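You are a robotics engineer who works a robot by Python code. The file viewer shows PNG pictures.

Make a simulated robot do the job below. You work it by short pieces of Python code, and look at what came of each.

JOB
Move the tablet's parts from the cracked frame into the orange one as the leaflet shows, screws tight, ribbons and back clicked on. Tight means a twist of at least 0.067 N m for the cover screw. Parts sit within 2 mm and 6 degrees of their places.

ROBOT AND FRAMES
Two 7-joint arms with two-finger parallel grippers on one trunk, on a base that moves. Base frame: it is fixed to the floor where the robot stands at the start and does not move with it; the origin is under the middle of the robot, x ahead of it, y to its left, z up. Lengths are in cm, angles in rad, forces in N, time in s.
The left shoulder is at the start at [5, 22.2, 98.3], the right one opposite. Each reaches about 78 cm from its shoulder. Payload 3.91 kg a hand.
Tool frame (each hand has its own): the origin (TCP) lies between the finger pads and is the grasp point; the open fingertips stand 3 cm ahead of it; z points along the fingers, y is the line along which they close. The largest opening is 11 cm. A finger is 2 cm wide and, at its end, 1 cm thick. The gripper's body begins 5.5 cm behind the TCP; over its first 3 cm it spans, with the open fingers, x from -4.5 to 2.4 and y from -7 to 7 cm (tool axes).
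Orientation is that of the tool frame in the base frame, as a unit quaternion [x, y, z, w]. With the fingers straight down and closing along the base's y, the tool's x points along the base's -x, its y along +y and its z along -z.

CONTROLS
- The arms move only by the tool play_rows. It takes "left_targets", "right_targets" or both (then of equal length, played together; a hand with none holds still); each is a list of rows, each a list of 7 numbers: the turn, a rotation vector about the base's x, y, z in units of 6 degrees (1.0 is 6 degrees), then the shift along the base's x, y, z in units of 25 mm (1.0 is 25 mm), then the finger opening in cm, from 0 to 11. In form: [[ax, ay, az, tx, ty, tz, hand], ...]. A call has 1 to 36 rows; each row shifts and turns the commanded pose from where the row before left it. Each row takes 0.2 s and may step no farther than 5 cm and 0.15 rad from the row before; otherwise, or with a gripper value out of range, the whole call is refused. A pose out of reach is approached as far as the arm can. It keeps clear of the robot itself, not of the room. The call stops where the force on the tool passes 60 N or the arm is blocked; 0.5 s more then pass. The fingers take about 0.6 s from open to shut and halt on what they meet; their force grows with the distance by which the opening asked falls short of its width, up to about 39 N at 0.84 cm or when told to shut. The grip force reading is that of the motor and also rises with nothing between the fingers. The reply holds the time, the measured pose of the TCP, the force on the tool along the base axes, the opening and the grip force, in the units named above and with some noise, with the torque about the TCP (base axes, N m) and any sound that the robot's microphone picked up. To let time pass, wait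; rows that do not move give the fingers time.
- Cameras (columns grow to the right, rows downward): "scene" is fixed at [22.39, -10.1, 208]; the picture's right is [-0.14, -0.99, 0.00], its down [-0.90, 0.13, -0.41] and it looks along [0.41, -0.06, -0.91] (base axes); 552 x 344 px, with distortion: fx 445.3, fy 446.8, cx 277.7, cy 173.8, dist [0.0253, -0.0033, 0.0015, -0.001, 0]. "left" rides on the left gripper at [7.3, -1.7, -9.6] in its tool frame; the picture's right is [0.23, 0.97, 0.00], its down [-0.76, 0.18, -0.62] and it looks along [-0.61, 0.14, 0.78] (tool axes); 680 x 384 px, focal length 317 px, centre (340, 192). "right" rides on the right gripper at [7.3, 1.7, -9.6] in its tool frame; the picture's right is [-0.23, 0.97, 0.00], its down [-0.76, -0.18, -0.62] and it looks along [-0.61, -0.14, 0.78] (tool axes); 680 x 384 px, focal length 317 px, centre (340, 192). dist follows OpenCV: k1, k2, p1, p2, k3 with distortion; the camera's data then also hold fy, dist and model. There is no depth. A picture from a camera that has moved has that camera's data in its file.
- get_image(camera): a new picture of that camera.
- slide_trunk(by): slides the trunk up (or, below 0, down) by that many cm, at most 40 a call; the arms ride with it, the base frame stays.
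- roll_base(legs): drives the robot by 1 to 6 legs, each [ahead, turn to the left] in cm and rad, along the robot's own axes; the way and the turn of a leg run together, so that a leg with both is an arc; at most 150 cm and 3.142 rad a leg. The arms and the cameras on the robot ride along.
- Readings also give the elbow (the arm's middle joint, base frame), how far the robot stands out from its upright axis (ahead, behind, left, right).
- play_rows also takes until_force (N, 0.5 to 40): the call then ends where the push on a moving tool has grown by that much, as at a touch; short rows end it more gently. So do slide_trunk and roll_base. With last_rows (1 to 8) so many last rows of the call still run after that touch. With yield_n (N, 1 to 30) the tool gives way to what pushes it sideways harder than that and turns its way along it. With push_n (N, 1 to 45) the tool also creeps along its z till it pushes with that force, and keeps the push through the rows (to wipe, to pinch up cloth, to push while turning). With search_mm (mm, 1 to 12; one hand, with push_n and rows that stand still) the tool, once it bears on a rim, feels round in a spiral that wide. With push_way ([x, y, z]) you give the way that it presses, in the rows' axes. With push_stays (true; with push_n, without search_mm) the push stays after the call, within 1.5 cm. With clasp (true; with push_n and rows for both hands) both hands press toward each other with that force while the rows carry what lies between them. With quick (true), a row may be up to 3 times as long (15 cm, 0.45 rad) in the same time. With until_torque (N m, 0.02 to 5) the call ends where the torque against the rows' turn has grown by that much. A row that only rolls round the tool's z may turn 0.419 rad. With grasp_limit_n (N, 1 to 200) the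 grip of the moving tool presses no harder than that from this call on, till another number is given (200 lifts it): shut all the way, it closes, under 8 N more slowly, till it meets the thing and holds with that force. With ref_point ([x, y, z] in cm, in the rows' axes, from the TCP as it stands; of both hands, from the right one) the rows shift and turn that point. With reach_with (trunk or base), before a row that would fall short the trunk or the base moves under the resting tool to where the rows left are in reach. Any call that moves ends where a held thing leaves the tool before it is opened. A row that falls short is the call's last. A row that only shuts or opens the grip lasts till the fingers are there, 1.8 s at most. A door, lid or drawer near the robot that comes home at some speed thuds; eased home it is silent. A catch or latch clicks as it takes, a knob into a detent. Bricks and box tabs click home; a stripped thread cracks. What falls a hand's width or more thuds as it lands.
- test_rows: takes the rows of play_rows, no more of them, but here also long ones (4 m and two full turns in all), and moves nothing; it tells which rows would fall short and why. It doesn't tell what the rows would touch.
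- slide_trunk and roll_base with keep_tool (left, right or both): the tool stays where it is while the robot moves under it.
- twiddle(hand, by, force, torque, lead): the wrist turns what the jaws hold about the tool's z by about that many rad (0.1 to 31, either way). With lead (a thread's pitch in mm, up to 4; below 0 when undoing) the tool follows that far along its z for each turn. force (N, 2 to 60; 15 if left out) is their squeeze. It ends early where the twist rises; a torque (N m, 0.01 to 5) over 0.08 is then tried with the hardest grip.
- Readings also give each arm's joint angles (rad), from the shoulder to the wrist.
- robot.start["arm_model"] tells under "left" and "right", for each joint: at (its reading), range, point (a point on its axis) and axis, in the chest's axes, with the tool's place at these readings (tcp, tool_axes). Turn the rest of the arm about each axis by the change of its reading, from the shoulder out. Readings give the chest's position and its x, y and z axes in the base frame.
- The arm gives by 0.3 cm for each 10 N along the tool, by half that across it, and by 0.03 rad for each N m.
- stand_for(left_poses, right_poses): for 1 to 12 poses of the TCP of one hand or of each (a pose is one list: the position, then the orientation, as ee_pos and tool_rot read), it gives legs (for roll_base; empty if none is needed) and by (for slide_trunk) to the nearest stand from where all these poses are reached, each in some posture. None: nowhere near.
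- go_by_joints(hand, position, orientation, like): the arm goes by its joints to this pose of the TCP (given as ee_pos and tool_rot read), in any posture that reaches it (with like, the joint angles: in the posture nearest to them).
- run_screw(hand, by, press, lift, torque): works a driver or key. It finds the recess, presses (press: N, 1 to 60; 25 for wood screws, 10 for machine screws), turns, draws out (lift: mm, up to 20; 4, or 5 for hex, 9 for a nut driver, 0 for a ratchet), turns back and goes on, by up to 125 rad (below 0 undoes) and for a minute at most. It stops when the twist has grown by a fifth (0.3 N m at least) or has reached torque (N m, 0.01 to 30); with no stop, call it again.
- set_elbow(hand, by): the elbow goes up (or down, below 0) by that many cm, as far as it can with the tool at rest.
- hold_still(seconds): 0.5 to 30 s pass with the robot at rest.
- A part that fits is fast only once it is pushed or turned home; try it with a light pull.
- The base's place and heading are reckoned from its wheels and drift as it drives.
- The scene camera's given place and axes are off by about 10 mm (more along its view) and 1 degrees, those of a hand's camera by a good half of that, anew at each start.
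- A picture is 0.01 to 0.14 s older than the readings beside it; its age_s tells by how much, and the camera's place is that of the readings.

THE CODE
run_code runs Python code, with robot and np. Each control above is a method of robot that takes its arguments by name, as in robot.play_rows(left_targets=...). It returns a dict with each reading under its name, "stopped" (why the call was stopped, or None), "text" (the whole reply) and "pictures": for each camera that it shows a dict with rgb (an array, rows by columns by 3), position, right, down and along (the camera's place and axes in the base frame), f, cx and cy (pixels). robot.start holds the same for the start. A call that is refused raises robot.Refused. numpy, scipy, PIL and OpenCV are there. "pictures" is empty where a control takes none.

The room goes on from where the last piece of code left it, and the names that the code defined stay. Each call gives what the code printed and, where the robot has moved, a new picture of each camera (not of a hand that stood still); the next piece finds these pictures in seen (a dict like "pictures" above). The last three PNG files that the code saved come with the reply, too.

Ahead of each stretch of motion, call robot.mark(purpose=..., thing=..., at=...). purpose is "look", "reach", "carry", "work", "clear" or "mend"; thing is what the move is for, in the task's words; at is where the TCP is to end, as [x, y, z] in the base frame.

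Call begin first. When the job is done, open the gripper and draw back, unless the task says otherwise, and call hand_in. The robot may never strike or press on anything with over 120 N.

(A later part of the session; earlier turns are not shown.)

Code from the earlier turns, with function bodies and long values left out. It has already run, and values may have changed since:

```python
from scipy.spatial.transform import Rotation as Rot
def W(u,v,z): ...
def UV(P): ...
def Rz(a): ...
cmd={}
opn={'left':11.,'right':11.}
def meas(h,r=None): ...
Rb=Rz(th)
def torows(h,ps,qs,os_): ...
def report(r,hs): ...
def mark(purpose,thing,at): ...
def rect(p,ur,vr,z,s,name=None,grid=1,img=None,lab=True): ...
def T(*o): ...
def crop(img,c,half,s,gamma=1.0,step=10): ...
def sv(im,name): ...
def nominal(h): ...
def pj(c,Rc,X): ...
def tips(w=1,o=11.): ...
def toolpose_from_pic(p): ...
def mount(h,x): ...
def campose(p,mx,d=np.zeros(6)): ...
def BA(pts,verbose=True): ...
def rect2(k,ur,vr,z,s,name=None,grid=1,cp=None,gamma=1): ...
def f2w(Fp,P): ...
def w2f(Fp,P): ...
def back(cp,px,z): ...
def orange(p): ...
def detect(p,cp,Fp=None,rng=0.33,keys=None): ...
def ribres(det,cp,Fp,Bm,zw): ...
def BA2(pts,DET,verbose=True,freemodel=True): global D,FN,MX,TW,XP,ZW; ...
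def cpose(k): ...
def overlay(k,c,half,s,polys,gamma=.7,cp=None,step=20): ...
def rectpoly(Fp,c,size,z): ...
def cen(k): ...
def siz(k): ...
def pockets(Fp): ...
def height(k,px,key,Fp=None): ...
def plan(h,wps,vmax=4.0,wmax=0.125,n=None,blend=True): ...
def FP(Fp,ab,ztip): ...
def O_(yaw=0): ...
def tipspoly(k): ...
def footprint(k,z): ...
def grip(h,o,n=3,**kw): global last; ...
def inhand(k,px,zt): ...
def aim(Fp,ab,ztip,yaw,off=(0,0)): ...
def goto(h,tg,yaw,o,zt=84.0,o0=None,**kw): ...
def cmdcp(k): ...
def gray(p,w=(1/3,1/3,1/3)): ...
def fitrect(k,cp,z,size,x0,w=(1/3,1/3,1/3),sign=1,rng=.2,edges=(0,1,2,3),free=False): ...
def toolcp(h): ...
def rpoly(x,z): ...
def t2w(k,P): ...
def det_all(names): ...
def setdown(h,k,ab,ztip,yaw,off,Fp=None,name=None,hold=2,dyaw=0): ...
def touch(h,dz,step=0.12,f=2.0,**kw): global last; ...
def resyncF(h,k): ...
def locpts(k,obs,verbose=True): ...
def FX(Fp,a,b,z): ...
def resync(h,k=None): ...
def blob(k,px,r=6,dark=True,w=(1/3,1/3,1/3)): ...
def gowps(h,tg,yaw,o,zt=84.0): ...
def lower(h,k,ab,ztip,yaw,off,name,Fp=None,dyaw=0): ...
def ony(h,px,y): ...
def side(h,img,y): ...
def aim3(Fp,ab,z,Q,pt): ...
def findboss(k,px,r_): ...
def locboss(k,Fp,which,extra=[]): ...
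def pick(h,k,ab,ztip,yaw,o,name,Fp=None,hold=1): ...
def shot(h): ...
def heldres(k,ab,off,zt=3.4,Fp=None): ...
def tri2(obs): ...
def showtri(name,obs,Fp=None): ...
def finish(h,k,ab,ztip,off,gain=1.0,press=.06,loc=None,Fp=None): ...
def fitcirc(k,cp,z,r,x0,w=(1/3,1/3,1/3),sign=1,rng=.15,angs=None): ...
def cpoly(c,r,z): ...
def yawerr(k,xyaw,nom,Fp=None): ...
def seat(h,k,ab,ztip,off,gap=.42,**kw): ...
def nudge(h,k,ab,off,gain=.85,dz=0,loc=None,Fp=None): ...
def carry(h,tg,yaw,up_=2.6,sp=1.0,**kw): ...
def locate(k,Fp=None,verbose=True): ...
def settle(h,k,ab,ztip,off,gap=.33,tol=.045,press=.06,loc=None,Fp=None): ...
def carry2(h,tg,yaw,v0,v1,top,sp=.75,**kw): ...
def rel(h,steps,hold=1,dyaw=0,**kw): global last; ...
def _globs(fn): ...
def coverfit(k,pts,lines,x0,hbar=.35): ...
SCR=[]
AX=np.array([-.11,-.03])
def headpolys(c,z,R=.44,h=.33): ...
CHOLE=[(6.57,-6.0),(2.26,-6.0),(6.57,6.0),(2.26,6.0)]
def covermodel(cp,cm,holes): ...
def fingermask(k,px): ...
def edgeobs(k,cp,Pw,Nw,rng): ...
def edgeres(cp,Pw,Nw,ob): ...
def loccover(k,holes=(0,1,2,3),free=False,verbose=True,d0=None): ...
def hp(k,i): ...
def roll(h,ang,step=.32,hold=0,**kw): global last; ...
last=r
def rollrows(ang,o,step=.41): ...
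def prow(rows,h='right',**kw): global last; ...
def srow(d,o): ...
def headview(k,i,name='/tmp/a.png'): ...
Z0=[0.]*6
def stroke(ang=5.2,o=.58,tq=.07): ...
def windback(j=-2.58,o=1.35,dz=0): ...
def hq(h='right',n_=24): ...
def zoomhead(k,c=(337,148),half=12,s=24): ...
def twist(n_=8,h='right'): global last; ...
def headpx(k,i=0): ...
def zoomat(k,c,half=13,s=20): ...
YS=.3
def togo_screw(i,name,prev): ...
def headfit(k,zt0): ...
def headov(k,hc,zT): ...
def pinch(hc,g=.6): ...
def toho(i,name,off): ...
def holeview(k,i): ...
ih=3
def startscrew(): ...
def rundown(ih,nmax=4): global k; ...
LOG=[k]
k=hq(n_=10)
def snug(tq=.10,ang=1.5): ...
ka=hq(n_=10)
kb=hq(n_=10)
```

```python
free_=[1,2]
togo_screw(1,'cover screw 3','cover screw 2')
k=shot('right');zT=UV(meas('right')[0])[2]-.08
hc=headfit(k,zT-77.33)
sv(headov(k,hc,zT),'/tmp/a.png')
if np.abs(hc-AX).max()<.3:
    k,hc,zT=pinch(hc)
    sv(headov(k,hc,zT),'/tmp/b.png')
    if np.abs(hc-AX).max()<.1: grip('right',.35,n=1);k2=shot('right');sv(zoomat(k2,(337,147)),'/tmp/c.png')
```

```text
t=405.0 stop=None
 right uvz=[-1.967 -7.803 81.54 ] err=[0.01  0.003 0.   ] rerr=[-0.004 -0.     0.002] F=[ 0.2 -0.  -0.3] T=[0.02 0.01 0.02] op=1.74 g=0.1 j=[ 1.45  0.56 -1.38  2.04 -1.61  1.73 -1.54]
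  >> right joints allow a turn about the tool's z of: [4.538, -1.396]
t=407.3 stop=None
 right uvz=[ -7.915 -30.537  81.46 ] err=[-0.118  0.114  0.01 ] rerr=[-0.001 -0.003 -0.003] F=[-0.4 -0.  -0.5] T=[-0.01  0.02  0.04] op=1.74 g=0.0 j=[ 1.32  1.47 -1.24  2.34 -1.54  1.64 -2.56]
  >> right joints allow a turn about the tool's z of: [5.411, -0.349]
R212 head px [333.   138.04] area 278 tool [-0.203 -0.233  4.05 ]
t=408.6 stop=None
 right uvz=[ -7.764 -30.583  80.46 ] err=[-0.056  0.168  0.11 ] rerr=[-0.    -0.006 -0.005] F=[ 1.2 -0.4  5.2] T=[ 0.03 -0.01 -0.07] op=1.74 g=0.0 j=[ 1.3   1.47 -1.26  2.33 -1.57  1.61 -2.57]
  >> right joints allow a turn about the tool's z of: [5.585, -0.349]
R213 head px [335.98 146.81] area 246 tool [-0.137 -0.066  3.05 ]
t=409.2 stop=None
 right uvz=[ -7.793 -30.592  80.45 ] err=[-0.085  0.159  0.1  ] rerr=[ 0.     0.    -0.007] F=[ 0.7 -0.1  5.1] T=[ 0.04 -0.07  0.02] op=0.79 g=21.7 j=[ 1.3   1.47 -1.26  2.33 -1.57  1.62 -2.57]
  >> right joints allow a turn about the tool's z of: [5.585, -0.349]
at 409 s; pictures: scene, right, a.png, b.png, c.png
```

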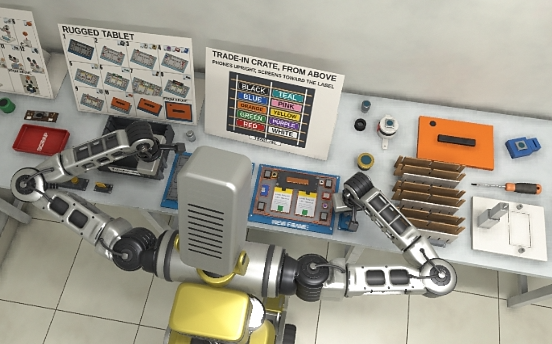

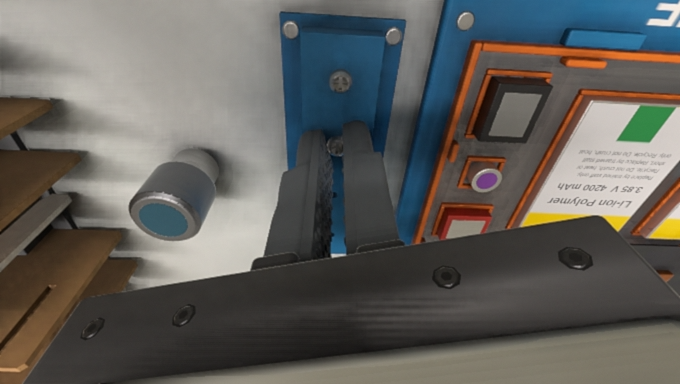

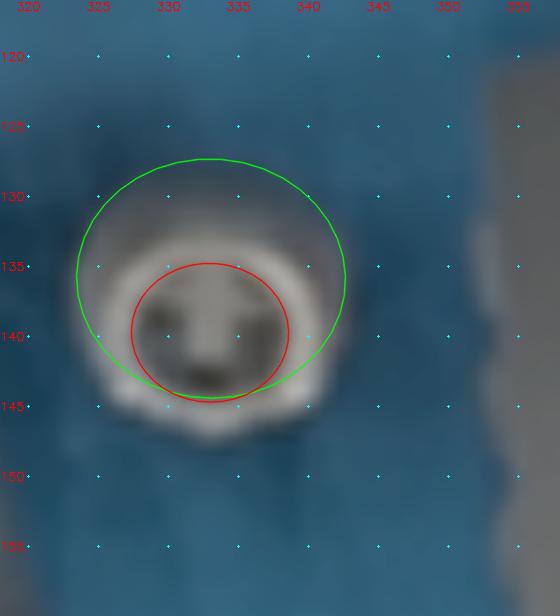

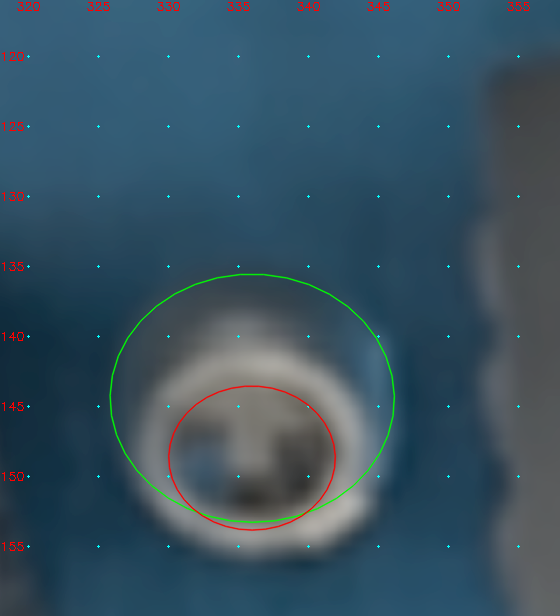

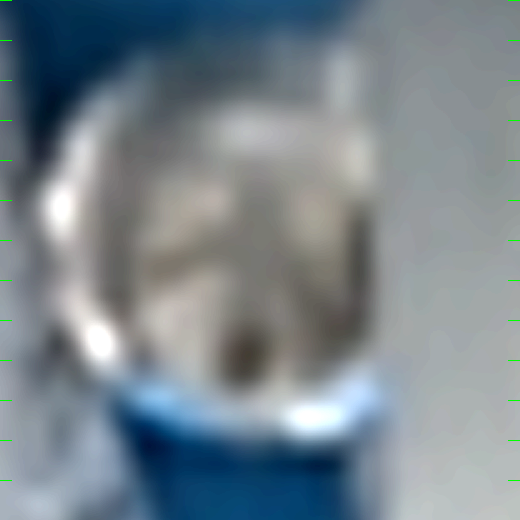

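```python
offS=np.array([-.09,-.02]);ih=2
toho(ih,'cover screw 3',offS)
k=shot('right');loccover(k,holes=free_);print(heldres(k,np.array(CHOLE[ih]),offS,zt=3.8))
sv(holeview(k,ih),'/tmp/a.png')
```

```text
t=412.2 stop=None
 right uvz=[ 2.188 -7.636 82.43 ] err=[-0.039  0.123  0.03 ] rerr=[-0.003 -0.003 -0.007] F=[-0.8 -0.1  0.1] T=[-0.02  0.04 -0.01] op=0.79 g=20.7 j=[ 1.46  0.52 -1.36  1.87 -1.62  1.74 -2.09]
  >> right joints allow a turn about the tool's z of: [5.061, -0.873]
R215 n 62 [ 0 20 10  0  0 24  8] rms px 0.26 d [-0.042 -0.037  0.003  0.     0.001 -0.007]  sd [0.016 0.011 0.022] 
  tcp [ 2.108 -7.703 82.396] minus cmd [-0.118  0.057 -0.004]
(array([-0.109,  0.045]), np.float64(79.39570900936978))
at 412 s; pictures: scene, right, a.png
```

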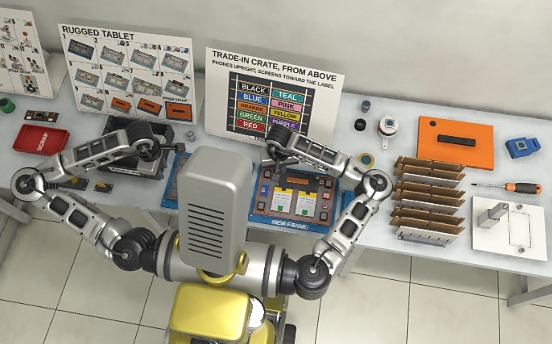

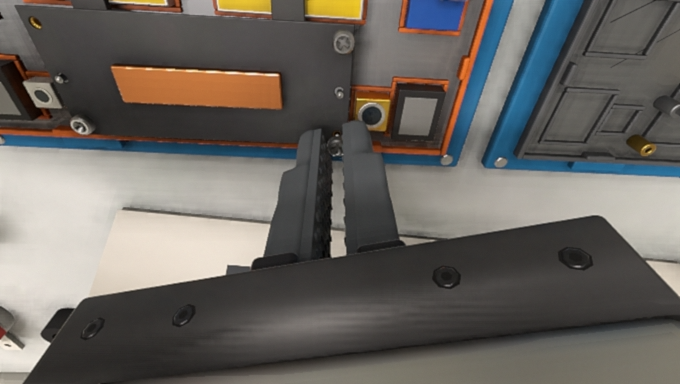

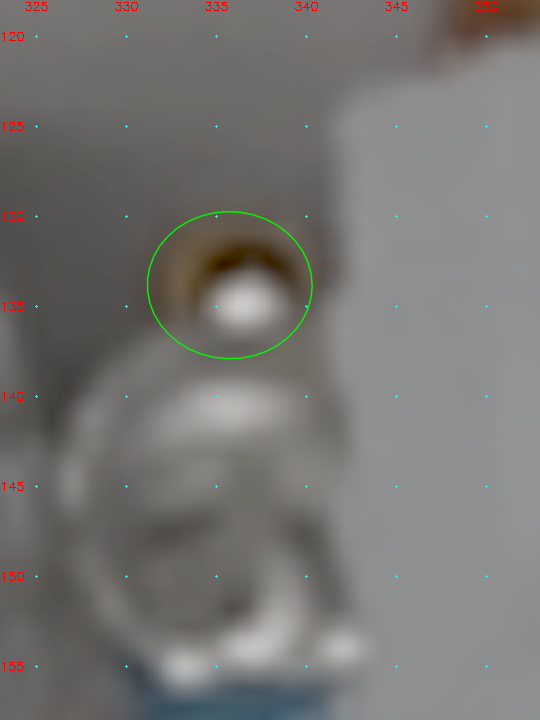

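```python
offS=np.array([-.07,-.02])
resync('right',k)
rel('right',[(.035,0,-.07),(.03,-.005,-.08),(.02,-.005,-.08),(0,0,-.07)],hold=1)
k=shot('right');loccover(k,holes=[1]);print(heldres(k,np.array(CHOLE[ih]),offS,zt=3.8))
sv(holeview(k,ih),'/tmp/a.png')
```

```text
t=413.3 stop=None
 right uvz=[ 2.271 -7.568 82.05 ] err=[ 0.078  0.145 -0.046] rerr=[-0.001 -0.004 -0.007] F=[-1.1 -0.6  0.1] T=[ 0.01  0.03 -0.04] op=0.79 g=21.2 j=[ 1.46  0.52 -1.37  1.87 -1.62  1.74 -2.09]
  >> right joints allow a turn about the tool's z of: [5.061, -0.873]
R216 n 52 [ 0 20  0  0  0 24  8] rms px 0.26 d [-0.102  0.026  0.096  0.     0.001 -0.005]  sd [0.029 0.028 0.043] 
  tcp [ 2.159 -7.57  82.126] minus cmd [-0.035  0.143  0.03 ]
(array([-0.075,  0.177]), np.float64(79.12581658613566))
at 413 s; pictures: scene, a.png
```

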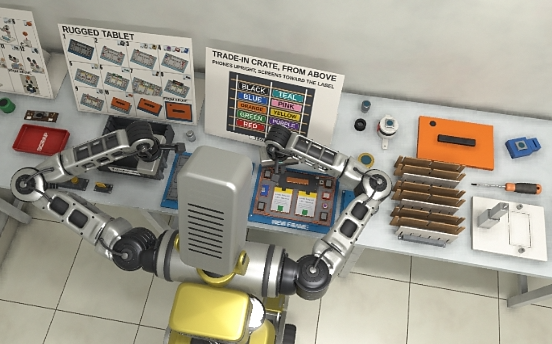

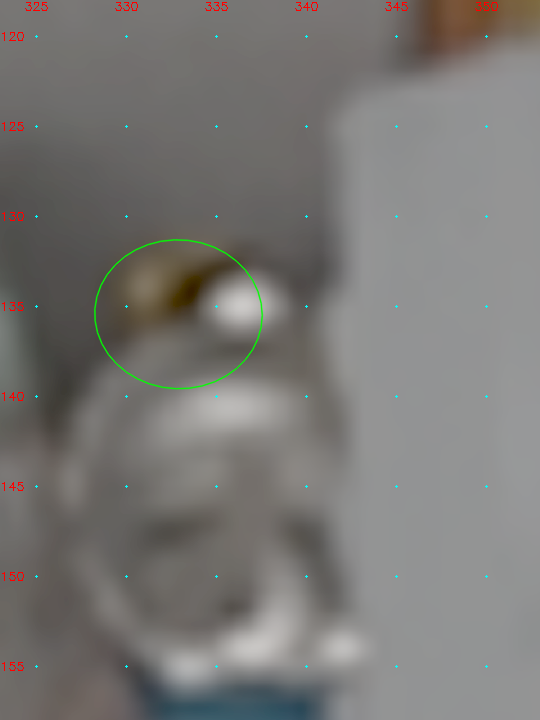

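```python
r=prow([srow((.045,-.045,-.02),.35),srow((.045,-.04,-.02),.35),srow((0,0,-.03),.35)]+[srow((0,0,-.07),.35)]*9,until_force=2.5)
k=shot('right');loccover(k,holes=[1]);print(heldres(k,np.array(CHOLE[ih]),offS,zt=3.8))
sv(holeview(k,ih),'/tmp/a.png')
```

```text
t=415.1 stop=stopped in row 7 (right hand): the force on the tool changed by as much as was asked; the commanded pose now lies on the row's line, as far along as the tool got
 right uvz=[ 2.244 -7.681 81.94 ] err=[0. 0. 0.] rerr=[0. 0. 0.] F=[-0.  -0.2  0.2] T=[0.02 0.02 0.01] op=0.79 g=21.2 j=[ 1.46  0.52 -1.37  1.87 -1.62  1.74 -2.1 ]
  >> right joints allow a turn about the tool's z of: [5.061, -0.873]
  >> stopped in row 7 (right hand): the force on the tool changed by as much as was asked; the commanded pose now lies on the row's line, as far along as the tool got
R217 n 52 [ 0 20  0  0  0 24  8] rms px 0.29 d [ 0.065 -0.068  0.125  0.     0.    -0.005]  sd [0.028 0.027 0.043] 
  tcp [ 2.304 -7.747 82.078] minus cmd [ 0.06  -0.066  0.138]
(array([0.066, 0.003]), np.float64(79.07834148082338))
at 415 s; pictures: scene, a.png
```

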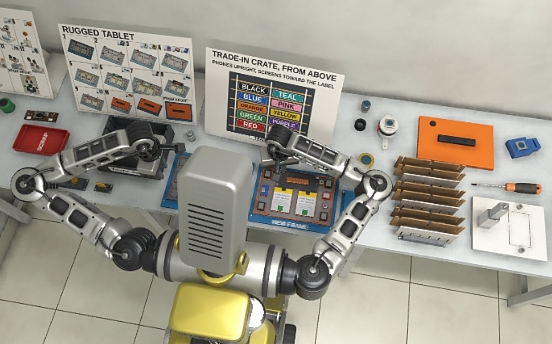

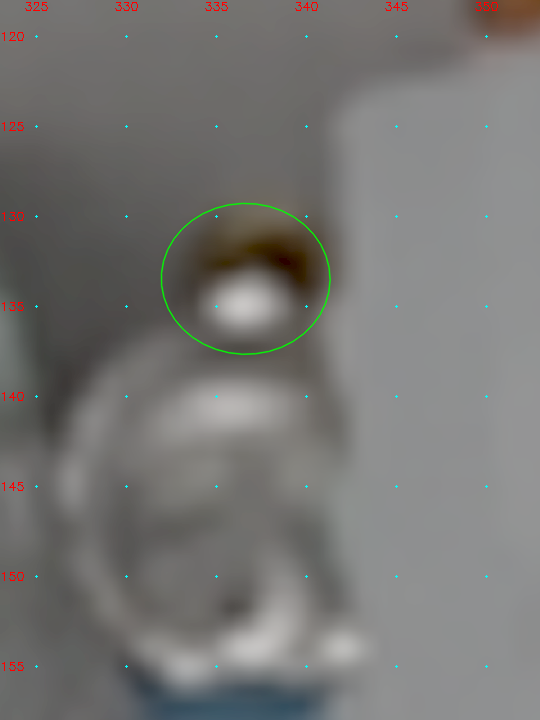

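```python
r=prow([srow((-.02,.008,0),.35),srow((-.015,.007,0),.35),srow((0,0,0),.35)]+[srow((0,0,-.07),.35)]*10,until_force=2.5)
k=shot('right');loccover(k,holes=[1]);print(heldres(k,np.array(CHOLE[ih]),offS,zt=3.8))
sv(holeview(k,ih),'/tmp/a.png')
```

```text
t=418.1 stop=stopped in row 12 (right hand): the force on the tool changed by as much as was asked; the commanded pose now lies on the row's line, as far along as the tool got
 right uvz=[ 2.287 -7.815 81.57 ] err=[0. 0. 0.] rerr=[0. 0. 0.] F=[-0.8  1.4  0.3] T=[ 0.07  0.02 -0.04] op=0.79 g=20.9 j=[ 1.45  0.52 -1.37  1.87 -1.64  1.73 -2.1 ]
  >> right joints allow a turn about the tool's z of: [5.061, -0.873]
  >> stopped in row 12 (right hand): the force on the tool changed by as much as was asked; the commanded pose now lies on the row's line, as far along as the tool got
R218 n 52 [ 0 20  0  0  0 24  8] rms px 0.25 d [-0.074  0.113  0.026  0.     0.001 -0.006]  sd [0.028 0.027 0.042] 
  tcp [ 2.205 -7.686 81.582] minus cmd [-0.081  0.128  0.012]
(array([-0.029,  0.063]), np.float64(78.58188571694224))
at 418 s; pictures: scene, right, a.png
```

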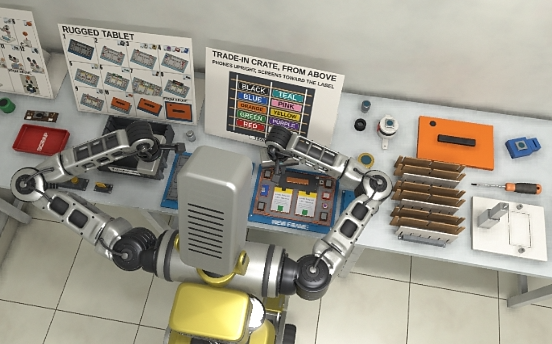

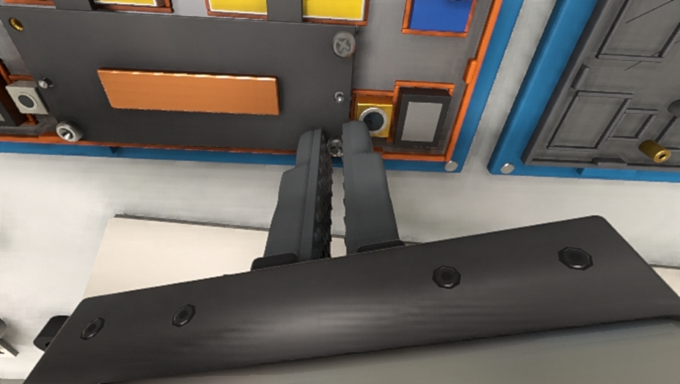

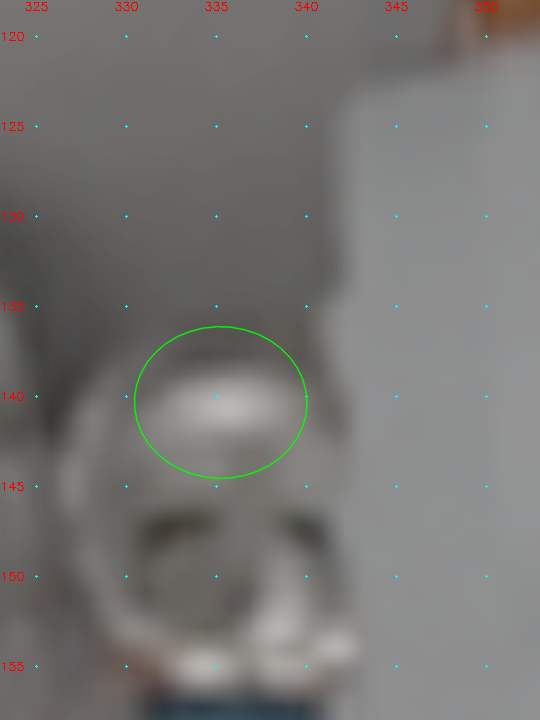

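```python
mark('work','cover screw 3',cmd['right'][0]-[0,0,.12])
r=startscrew()
if not r['stopped']:
    windback(j=-2.7,dz=.12)
    k=hq(n_=10);loccover(k,holes=[1]);e,z=heldres(k,np.array(CHOLE[ih]),AX,zt=3.3);print(e,z);headview(k,ih);LOG=[k]
    if 78.39<z<78.56 and np.abs(e).max()<.15:
        done=rundown(ih,4)
        sv(np.hstack([zoomat(q_,headpx(q_,ih),s=10) for q_ in LOG[-6:]]),'/tmp/b.png')
```

```text
t=421.4 stop=None
 right uvz=[ 2.293 -7.834 81.52 ] err=[0. 0. 0.] rerr=[0. 0. 0.] F=[0.  3.9 2.8] T=[ 0.07 -0.03 -0.03] op=0.79 g=21.2 j=[ 1.32  0.5  -1.22  1.87 -1.72  1.84  2.7 ]
  >> right joints allow a turn about the tool's z of: [0.349, -5.585]
t=424.9 stop=None
 right uvz=[ 2.248 -7.89  81.61 ] err=[0. 0. 0.] rerr=[0. 0. 0.] F=[-0.4  0.6  0. ] T=[ 0.01 -0.02 -0.02] op=1.39 g=0.1 j=[ 1.48  0.53 -1.41  1.87 -1.62  1.7  -2.69]
  >> right joints allow a turn about the tool's z of: [5.76, -0.175]
R219 n 26 [ 0  0  0  0  0 18  0  8] rms px 0.11 d [ 0.093 -0.003  0.029  0.001 -0.    -0.011]  sd [0.055 0.024 0.146] 
  tcp [ 2.313 -7.866 81.591] minus cmd [ 0.066  0.024 -0.019]
[ 0.098 -0.053] 78.59118398376128
at 425 s; pictures: scene, right, a.png
```

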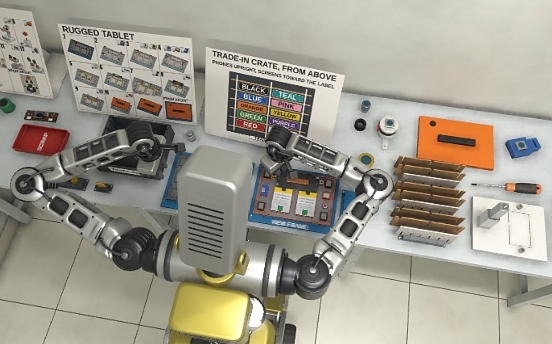

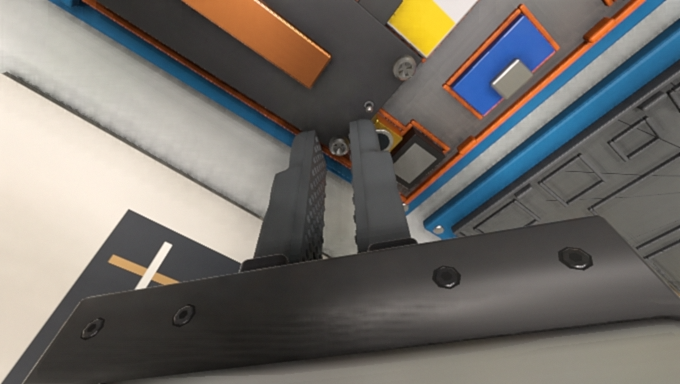

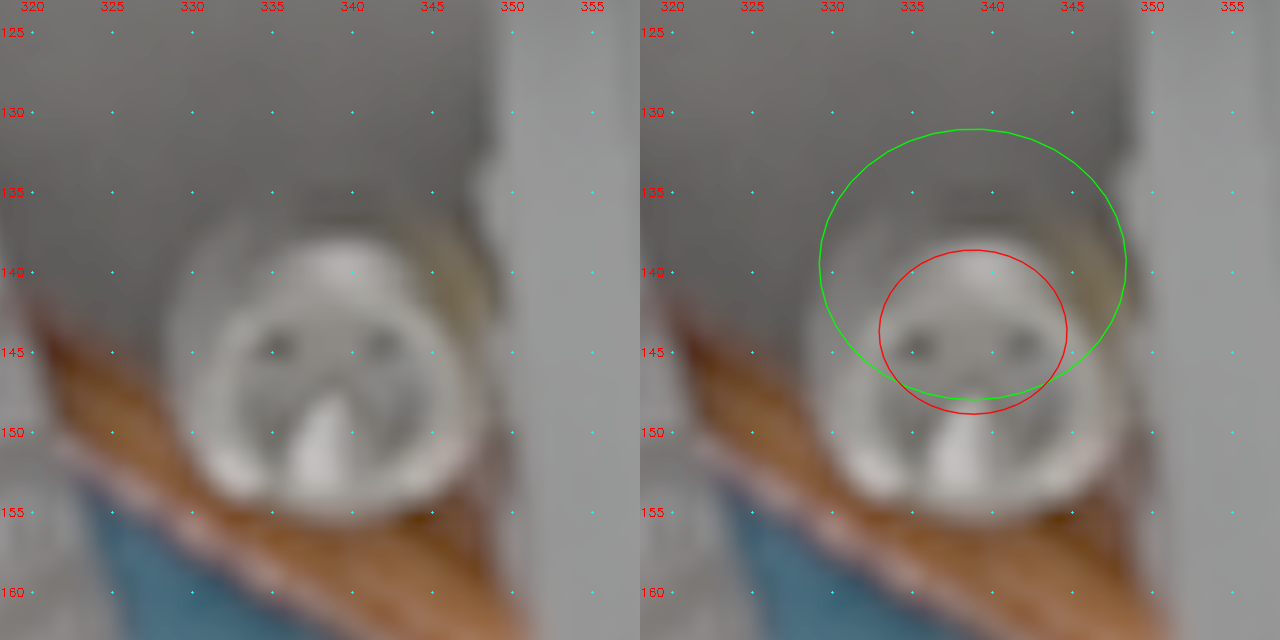

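```python
TOT=4.8
r=prow([srow((-.03,.04,-.07),1.35),Z0+[0.]]+rollrows(2.72-last['right_joint angles'][6],0.),until_torque=.10)
if not r['stopped']:
    windback(j=-2.7)
    k=hq(n_=10);loccover(k,holes=[1]);print(heldres(k,np.array(CHOLE[ih]),AX,zt=3.3));LOG.append(k)
    done=rundown(ih,3)
sv(np.hstack([zoomat(q_,(337,145),s=10) for q_ in LOG[-6:]]),'/tmp/b.png')
```

```text
t=428.8 stop=None
 right uvz=[ 2.204 -7.851 81.6  ] err=[0. 0. 0.] rerr=[0. 0. 0.] F=[-0.9  0.3  2. ] T=[0.04 0.04 0.03] op=0.74 g=39.2 j=[ 1.42  0.52 -1.34  1.87 -1.66  1.75  2.73]
  >> right joints allow a turn about the tool's z of: [0.349, -5.585]
t=432.6 stop=None
 right uvz=[ 2.347 -7.774 81.47 ] err=[0. 0. 0.] rerr=[0. 0. 0.] F=[0.1 0.  0.1] T=[0.01 0.   0.01] op=1.32 g=0.0 j=[ 1.48  0.53 -1.41  1.87 -1.61  1.7  -2.7 ]
  >> right joints allow a turn about the tool's z of: [5.76, -0.175]
R220 n 26 [ 0  0  0  0  0 18  0  8] rms px 0.11 d [-0.039 -0.023 -0.017  0.001  0.    -0.008]  sd [0.053 0.024 0.142] 
  tcp [ 2.241 -7.792 81.467] minus cmd [-0.106 -0.018 -0.003]
(array([0.011, 0.026]), np.float64(78.46690669384127))
t=436.3 stop=None
 right uvz=[ 2.385 -7.794 81.48 ] err=[0. 0. 0.] rerr=[0. 0. 0.] F=[-0.7 -0.2  2.9] T=[ 0.01  0.03 -0.01] op=0.72 g=38.9 j=[ 1.43  0.52 -1.34  1.87 -1.65  1.76  2.72]
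  >> right joints allow a turn about the tool's z of: [0.349, -5.585]
t=440.0 stop=None
 right uvz=[ 2.379 -7.775 81.49 ] err=[0. 0. 0.] rerr=[0. 0. 0.] F=[ 1.  -0.5 -0.6] T=[-0.02 -0.01  0.  ] op=1.32 g=0.0 j=[ 1.48  0.53 -1.42  1.87 -1.61  1.7  -2.7 ]
  >> right joints allow a turn about the tool's z of: [5.76, -0.175]
R221 (array([0.074, 0.007]), np.float64(78.45564598349965))
t=443.8 stop=None
 right uvz=[ 2.397 -7.8   81.45 ] err=[0. 0. 0.] rerr=[0. 0. 0.] F=[-0.8  0.2 -0.2] T=[ 0.02  0.01 -0.01] op=0.76 g=39.0 j=[ 1.42  0.52 -1.34  1.87 -1.65  1.75  2.72]
  >> right joints allow a turn about the tool's z of: [0.349, -5.585]
t=447.6 stop=None
 right uvz=[ 2.318 -7.847 81.57 ] err=[0. 0. 0.] rerr=[0. 0. 0.] F=[-0.4  0.1 -0.9] T=[-0.01 -0.01  0.07] op=1.33 g=0.2 j=[ 1.48  0.53 -1.41  1.87 -1.62  1.7  -2.7 ]
  >> right joints allow a turn about the tool's z of: [5.76, -0.175]
R222 (array([0.024, 0.046]), np.float64(78.53816081140242))
t=451.4 stop=stopped in row 15 (right hand): the torque grew by the amount asked; the commanded pose is now the measured one
 right uvz=[ 2.362 -7.854 81.52 ] err=[0. 0. 0.] rerr=[0. 0. 0.] F=[ 0.6 -0.5  0.2] T=[ 0.   -0.04 -0.02] op=0.74 g=38.4 j=[ 1.43  0.52 -1.35  1.87 -1.64  1.75  2.34]
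  >> right joints allow a turn about the tool's z of: [0.698, -5.236]
  >> stopped in row 15 (right hand): the torque grew by the amount asked; the commanded pose is now the measured one
turned 5.034
at 451 s; pictures: scene, right, b.png
```

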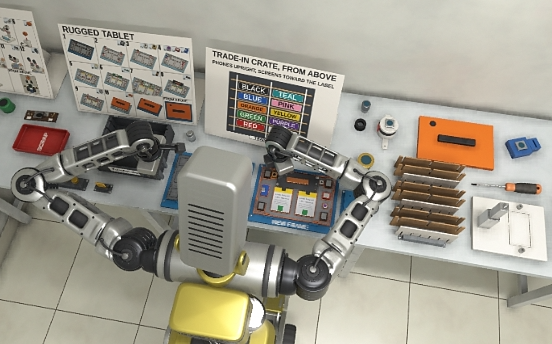

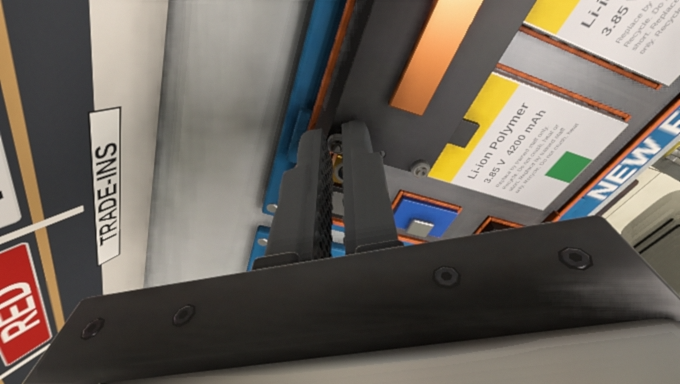

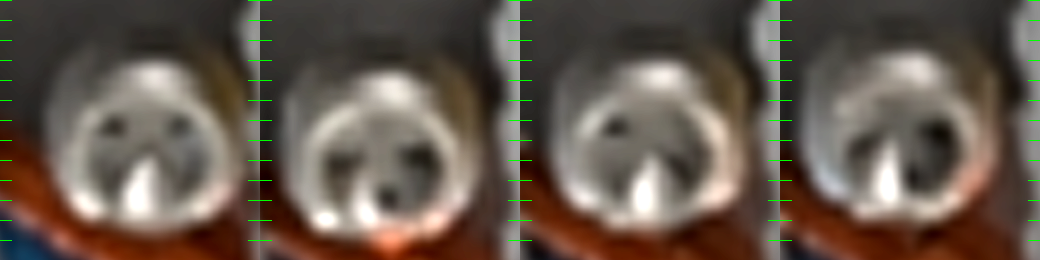

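```python
r=snug(ang=.5)
```

```text
t=452.3 stop=stopped in row 2 (right hand): the torque grew by the amount asked; the commanded pose is now the measured one
 right uvz=[ 2.365 -7.863 81.52 ] err=[0. 0. 0.] rerr=[0. 0. 0.] F=[ 0.3 -0.4  0.9] T=[-0.    0.04  0.06] op=0.75 g=39.2 j=[ 1.43  0.52 -1.35  1.87 -1.65  1.75  2.4 ]
  >> right joints allow a turn about the tool's z of: [0.524, -5.411]
  >> stopped in row 2 (right hand): the torque grew by the amount asked; the commanded pose is now the measured one
turned 0.061
at 452 s; pictures: scene, right
```

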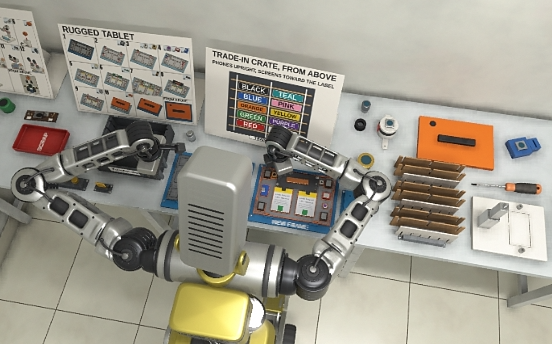

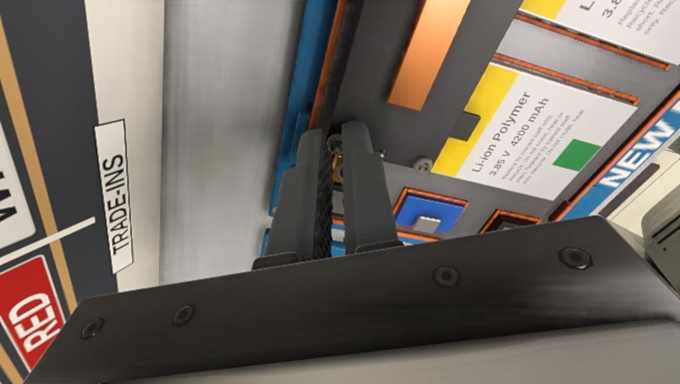

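```python
def curyaw(h='right'):
    """bench yaw of the hand, unwrapped with the help of the last joint"""
    x_=Rb.inv().apply(cmd[h][1].apply([-1,0,0]));y=np.arctan2(x_[1],x_[0]);g=-(last[h+'_joint angles'][6]+2.0)
    return y+2*np.pi*np.round((g-y)/(2*np.pi))
def travel(h,wps,yaw1,N,i0,i1,o=None,hold=1,**kw):
    """positions by the usual planner, with the hand's turn spread over rows i0..i1"""
    global last
    ps,qs,os_=plan(h,[(w[0],None,None,w[3]) for w in wps],n=N);y0=curyaw(h)
    w_=np.zeros(N);w_[i0:i1]=1;w_[i0]=w_[i1-1]=.55;fr=np.cumsum(w_)/w_.sum()
    q0=cmd[h][1];err=(O_(yaw1)*(Rz(yaw1-y0)*q0).inv()).as_rotvec()
    qs=[Rot.from_rotvec(err*f_)*Rz((yaw1-y0)*f_)*q0 for f_ in fr]
    rows=torows(h,ps,qs,os_ if o is None else np.where(np.arange(N)>=i0,o,os_));rows+=[Z0+[rows[-1][6]]]*hold
    print('max step',max(np.linalg.norm(r_[:3]) for r_ in rows)*np.radians(6),max(np.linalg.norm(r_[3:6]) for r_ in rows)*2.5)
    r=robot.play_rows(**{h+'_targets':rows},quick=True,**kw);last=r;cmd[h]=(ps[-1],qs[-1]);opn[h]=rows[-1][6];report(r,[h]);return r
print(curyaw())
free_=[1]
S_=SCR[0];tg=W(S_[0]+.1,S_[1]+.03,81.45)-O_(YS).apply([*AX,0])
mark('clear','cover screw 3',cmd['right'][0]+[0,0,1.3])
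grip('right',1.7,n=1)
mark('reach','cover screw 4',tg-[0,0,1.1])
p0=cmd['right'][0];d=tg-p0;d[2]=0;e=d/np.linalg.norm(d);b=p0+e*2;b[2]=83.6;c=tg-e*1.5;c[2]=83.0
travel('right',[(p0+[0,0,1.1],None,None,1.0),(b,None,None,1.8),(c,None,None,2.5),(tg,None,None,1.0)],YS,17,2,15)
k=shot('right');zT=UV(meas('right')[0])[2]-.08
hc=headfit(k,zT-77.33)
sv(headov(k,hc,zT),'/tmp/a.png')
```

```text
-4.210261345555908
t=452.8 stop=None
 right uvz=[ 2.365 -7.863 81.52 ] err=[0. 0. 0.] rerr=[0. 0. 0.] F=[-0.  -0.2 -0.9] T=[-0.04  0.02 -0.03] op=1.77 g=0.0 j=[ 1.43  0.52 -1.35  1.87 -1.65  1.75  2.4 ]
  >> right joints allow a turn about the tool's z of: [0.524, -5.411]
max step 0.3723006417873329 2.6552061924805734
t=456.7 stop=None
 right uvz=[-10.781 -30.535  81.52 ] err=[-0.088  0.099  0.07 ] rerr=[-0.003  0.001 -0.003] F=[ 0.9 -0.   0. ] T=[0.04 0.01 0.05] op=1.77 g=0.1 j=[ 1.23  1.56 -1.16  2.44 -1.52  1.62 -2.55]
  >> right joints allow a turn about the tool's z of: [5.411, -0.349]
R223 head px [334.23 134.47] area 300 tool [-0.061 -0.136  4.11 ]
at 457 s; pictures: scene, right, a.png
```

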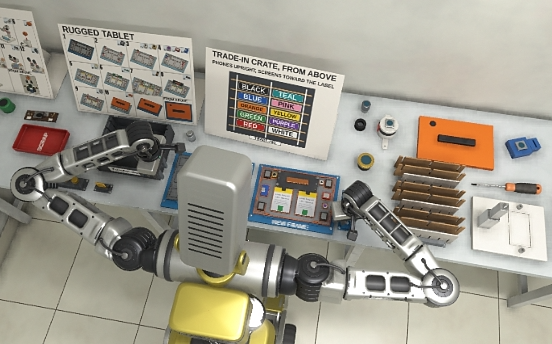

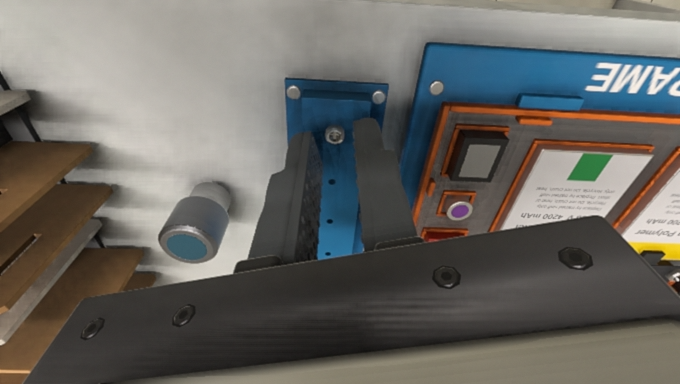

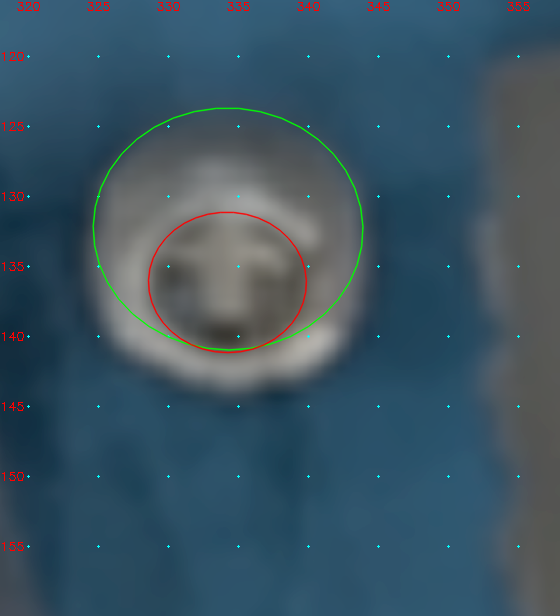

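```python
def pinch(hc,g=.6,zr=80.43):
    d=Rb.inv().apply(cmd['right'][1].apply([*(hc-AX),0]))*g;dz=UV(meas('right')[0])[2]-zr
    rel('right',[(d[0]*a,d[1]*a,-dz*b) for a,b in((.5,.2),(.5,.28),(0,.24),(0,.17),(0,.11))],hold=1)
    k=shot('right');zT=UV(meas('right')[0])[2]-.08;h2=headfit(k,zT-77.33);return k,h2,zT
k,hc,zT=pinch(hc,g=.5)
sv(headov(k,hc,zT),'/tmp/b.png')
if np.abs(hc-AX).max()<.11: grip('right',.35,n=1);k2=shot('right');sv(zoomat(k2,(337,147)),'/tmp/c.png')
```

```text
t=458.1 stop=None
 right uvz=[-10.786 -30.715  80.45 ] err=[-0.085 -0.024  0.09 ] rerr=[-0.003  0.001 -0.003] F=[0.1 0.8 1.5] T=[-0.02 -0.04  0.05] op=1.77 g=0.1 j=[ 1.2   1.56 -1.18  2.44 -1.56  1.59 -2.55]
  >> right joints allow a turn about the tool's z of: [5.411, -0.349]
R224 head px [333.94 147.27] area 257 tool [-0.133 -0.161  3.04 ]
at 458 s; pictures: scene, right, b.png
```

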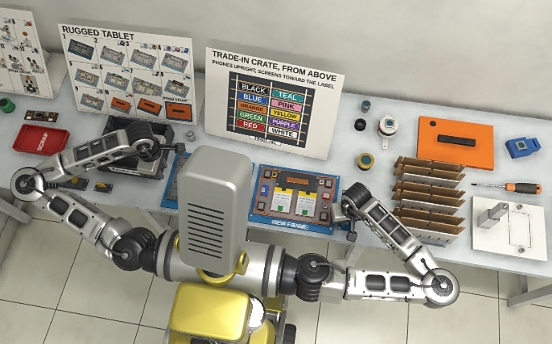

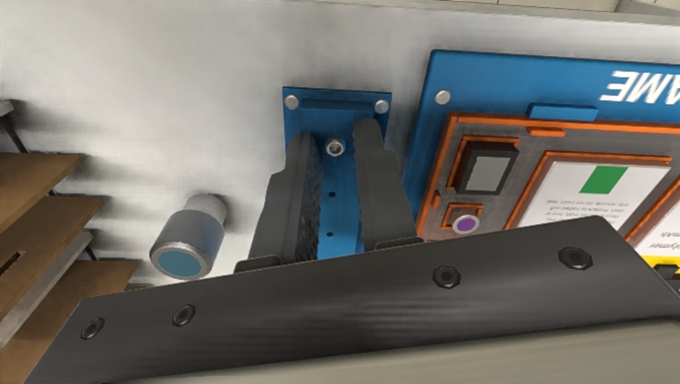

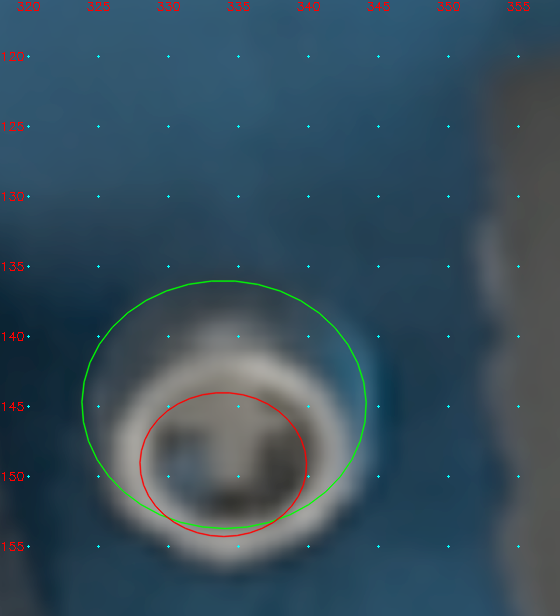

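```python
c0=cmd['right']
r=prow([srow((.015,-.045,0),1.77),srow((.01,-.035,0),.35),Z0+[.35],Z0+[.35]])
cmd['right']=(c0[0]+Rb.apply((.025,-.08,0)),c0[1])
k2=shot('right');sv(zoomat(k2,(337,147)),'/tmp/c.png')
if .7<r['right_opening']<.9:
    offS=np.array([-.10,-.02]);ih=1
    toho(ih,'cover screw 4',offS)
    k=shot('right');loccover(k,holes=free_);print(heldres(k,np.array(CHOLE[ih]),offS,zt=3.8))
    sv(holeview(k,ih),'/tmp/a.png')
```

```text
t=459.3 stop=None
 right uvz=[-10.837 -30.721  80.5  ] err=[0. 0. 0.] rerr=[0. 0. 0.] F=[-0.3 -0.9 -0.4] T=[-0.03  0.01  0.  ] op=0.80 g=19.9 j=[ 1.2   1.56 -1.18  2.44 -1.56  1.58 -2.56]
  >> right joints allow a turn about the tool's z of: [5.411, -0.349]
t=461.8 stop=None
 right uvz=[ -2.25  -19.647  82.36 ] err=[-0.092  0.092 -0.04 ] rerr=[-0.001  0.002 -0.003] F=[ 0.3 -0.1  0.1] T=[-0.02 -0.02  0.06] op=0.80 g=19.8 j=[ 1.37  0.96 -1.25  2.17 -1.57  1.77 -2.24]
  >> right joints allow a turn about the tool's z of: [5.236, -0.698]
R226 n 48 [ 0 17  0  0  0 23  0  8] rms px 0.41 d [-0.031  0.147  0.002  0.001  0.    -0.006]  sd [0.021 0.016 0.031] 
  tcp [ -2.343 -19.506  82.349] minus cmd [-0.184  0.233 -0.051]
(array([-0.192,  0.231]), np.float64(79.3492739154157))
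at 462 s; pictures: scene, right, c.png, a.png
```

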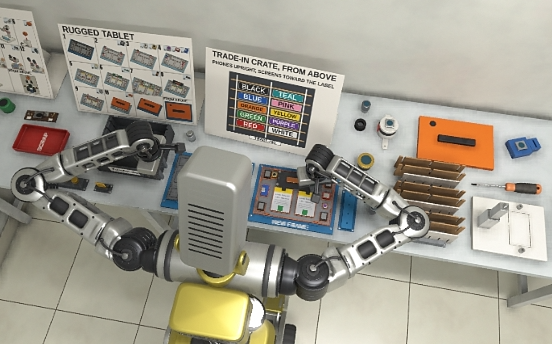

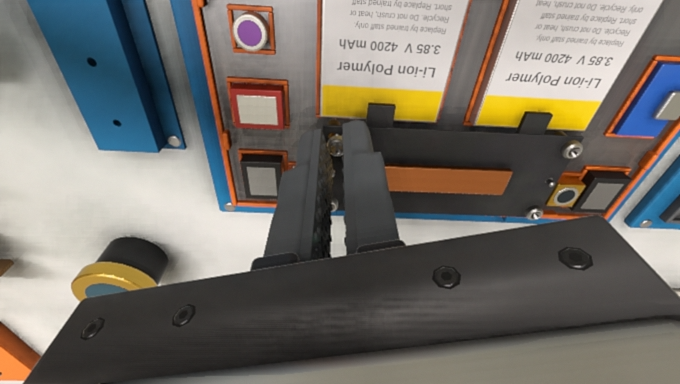

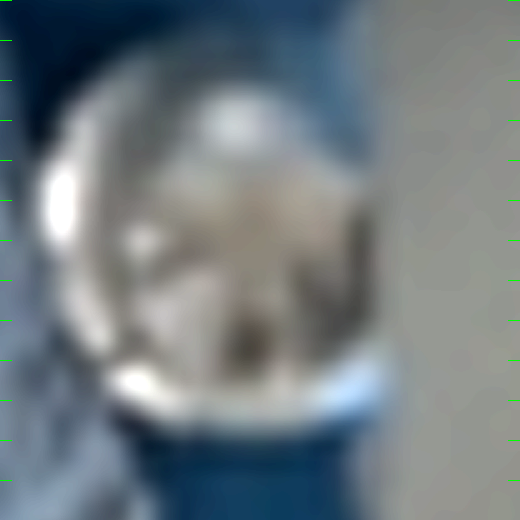

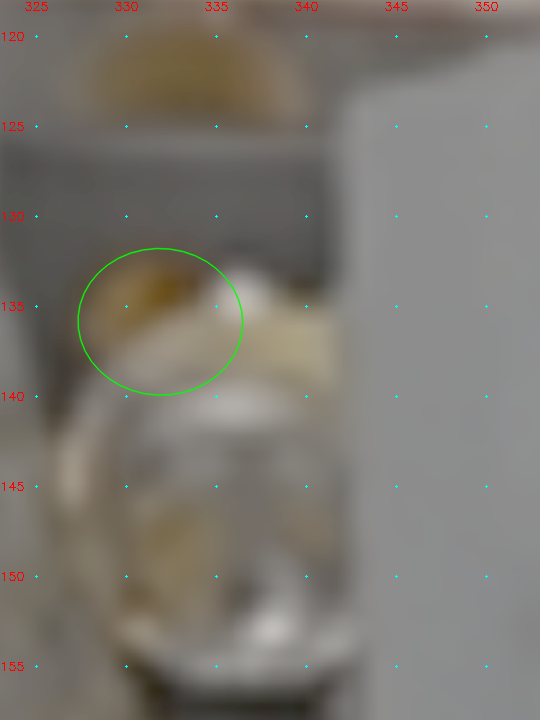

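```python
offS=np.array([-.065,-.02])
resync('right',k)
rel('right',[(.07,-.05,-.05),(.07,-.05,-.06),(.04,-.035,-.07),(0,0,-.07)],hold=1)
k=shot('right');loccover(k,holes=[1]);print(heldres(k,np.array(CHOLE[ih]),offS,zt=3.8))
sv(holeview(k,ih),'/tmp/a.png')
```

```text
t=462.9 stop=None
 right uvz=[ -1.965 -19.651  82.09 ] err=[ 0.197 -0.01  -0.009] rerr=[ 0.     0.    -0.003] F=[-0.2  0.   0.3] T=[ 0.01  0.01 -0.03] op=0.80 g=20.1 j=[ 1.37  0.96 -1.25  2.16 -1.58  1.76 -2.26]
  >> right joints allow a turn about the tool's z of: [5.236, -0.698]
R227 n 44 [ 0 12  0  0  0 24  0  8] rms px 0.14 d [-0.113 -0.058 -0.025  0.002  0.    -0.006]  sd [0.022 0.015 0.034] 
  tcp [ -2.128 -19.715  82.06 ] minus cmd [ 0.035 -0.074 -0.04 ]
(array([-0.006,  0.02 ]), np.float64(79.05972937013895))
at 463 s; pictures: scene, a.png
```

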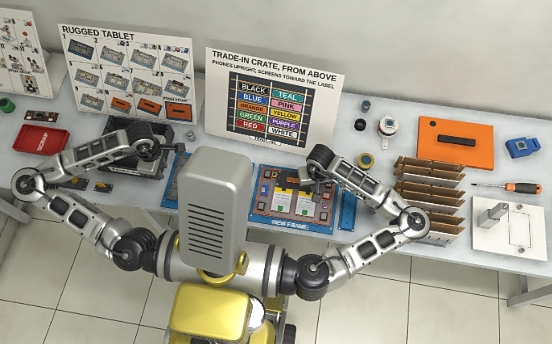

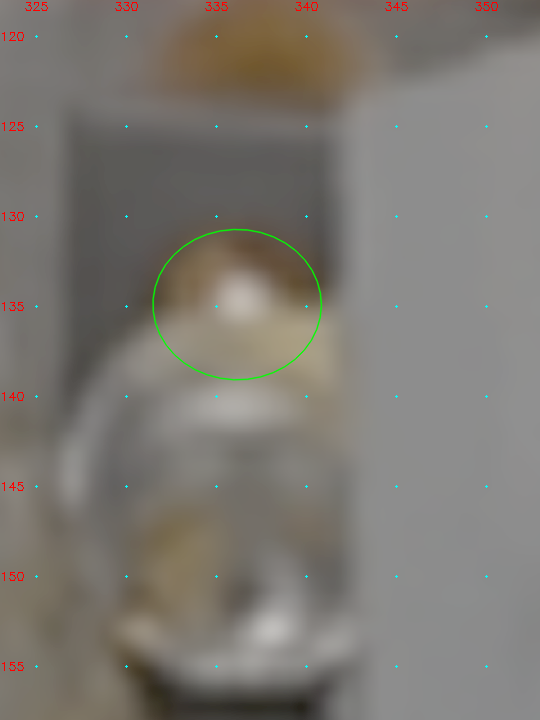

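```python
r=prow([srow((0,0,-.08),.35)]*10,until_force=2.5)
k=shot('right');loccover(k,holes=[]);e,z=heldres(k,np.array(CHOLE[ih]),offS,zt=3.8);print(e,z)
sv(holeview(k,ih),'/tmp/a.png')
if UV(meas('right')[0])[2]<81.72:
    mark('work','cover screw 4',cmd['right'][0]-[0,0,.12])
    r=startscrew()
    if not r['stopped']:
        windback(j=-2.7,dz=.07)
        k=hq(n_=10);loccover(k,holes=[]);e,z=heldres(k,np.array(CHOLE[ih]),AX,zt=3.3);print(e,z);headview(k,ih,'/tmp/b.png');LOG=[k]
```

```text
t=465.2 stop=stopped in row 9 (right hand): the force on the tool changed by as much as was asked; the commanded pose now lies on the row's line, as far along as the tool got
 right uvz=[ -2.143 -19.718  81.5  ] err=[0. 0. 0.] rerr=[0. 0. 0.] F=[-0.8  2.6  1. ] T=[0.06 0.06 0.02] op=0.80 g=20.4 j=[ 1.35  0.97 -1.26  2.16 -1.6   1.75 -2.26]
  >> right joints allow a turn about the tool's z of: [5.236, -0.698]
  >> stopped in row 9 (right hand): the force on the tool changed by as much as was asked; the commanded pose now lies on the row's line, as far along as the tool got
R228 n 32 [ 0  0  0  0  0 24  0  8] rms px 0.12 d [-0.021  0.025  0.001  0.002  0.    -0.003]  sd [0.084 0.082 0.101] 
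  tcp [ -2.164 -19.705  81.509] minus cmd [-0.021  0.013  0.009]
[-0.044  0.043] 78.50912838469574
t=468.5 stop=None
 right uvz=[ -2.142 -19.623  81.5  ] err=[0. 0. 0.] rerr=[0. 0. 0.] F=[-0.8  1.8  2.7] T=[0.09 0.03 0.02] op=0.80 g=20.1 j=[ 1.23  0.94 -1.12  2.16 -1.64  1.82  2.72]
  >> right joints allow a turn about the tool's z of: [0.175, -5.585]
t=472.1 stop=None
 right uvz=[ -2.123 -19.879  81.5  ] err=[0. 0. 0.] rerr=[0. 0. 0.] F=[ 0.6  0.6 -1.4] T=[0.03 0.01 0.02] op=1.30 g=0.1 j=[ 1.28  0.96 -1.18  2.16 -1.62  1.78 -2.7 ]
  >> right joints allow a turn about the tool's z of: [5.585, -0.175]
few edges
[ 0.053 -0.036] 78.50229461672704
at 472 s; pictures: scene, right, a.png, b.png
```

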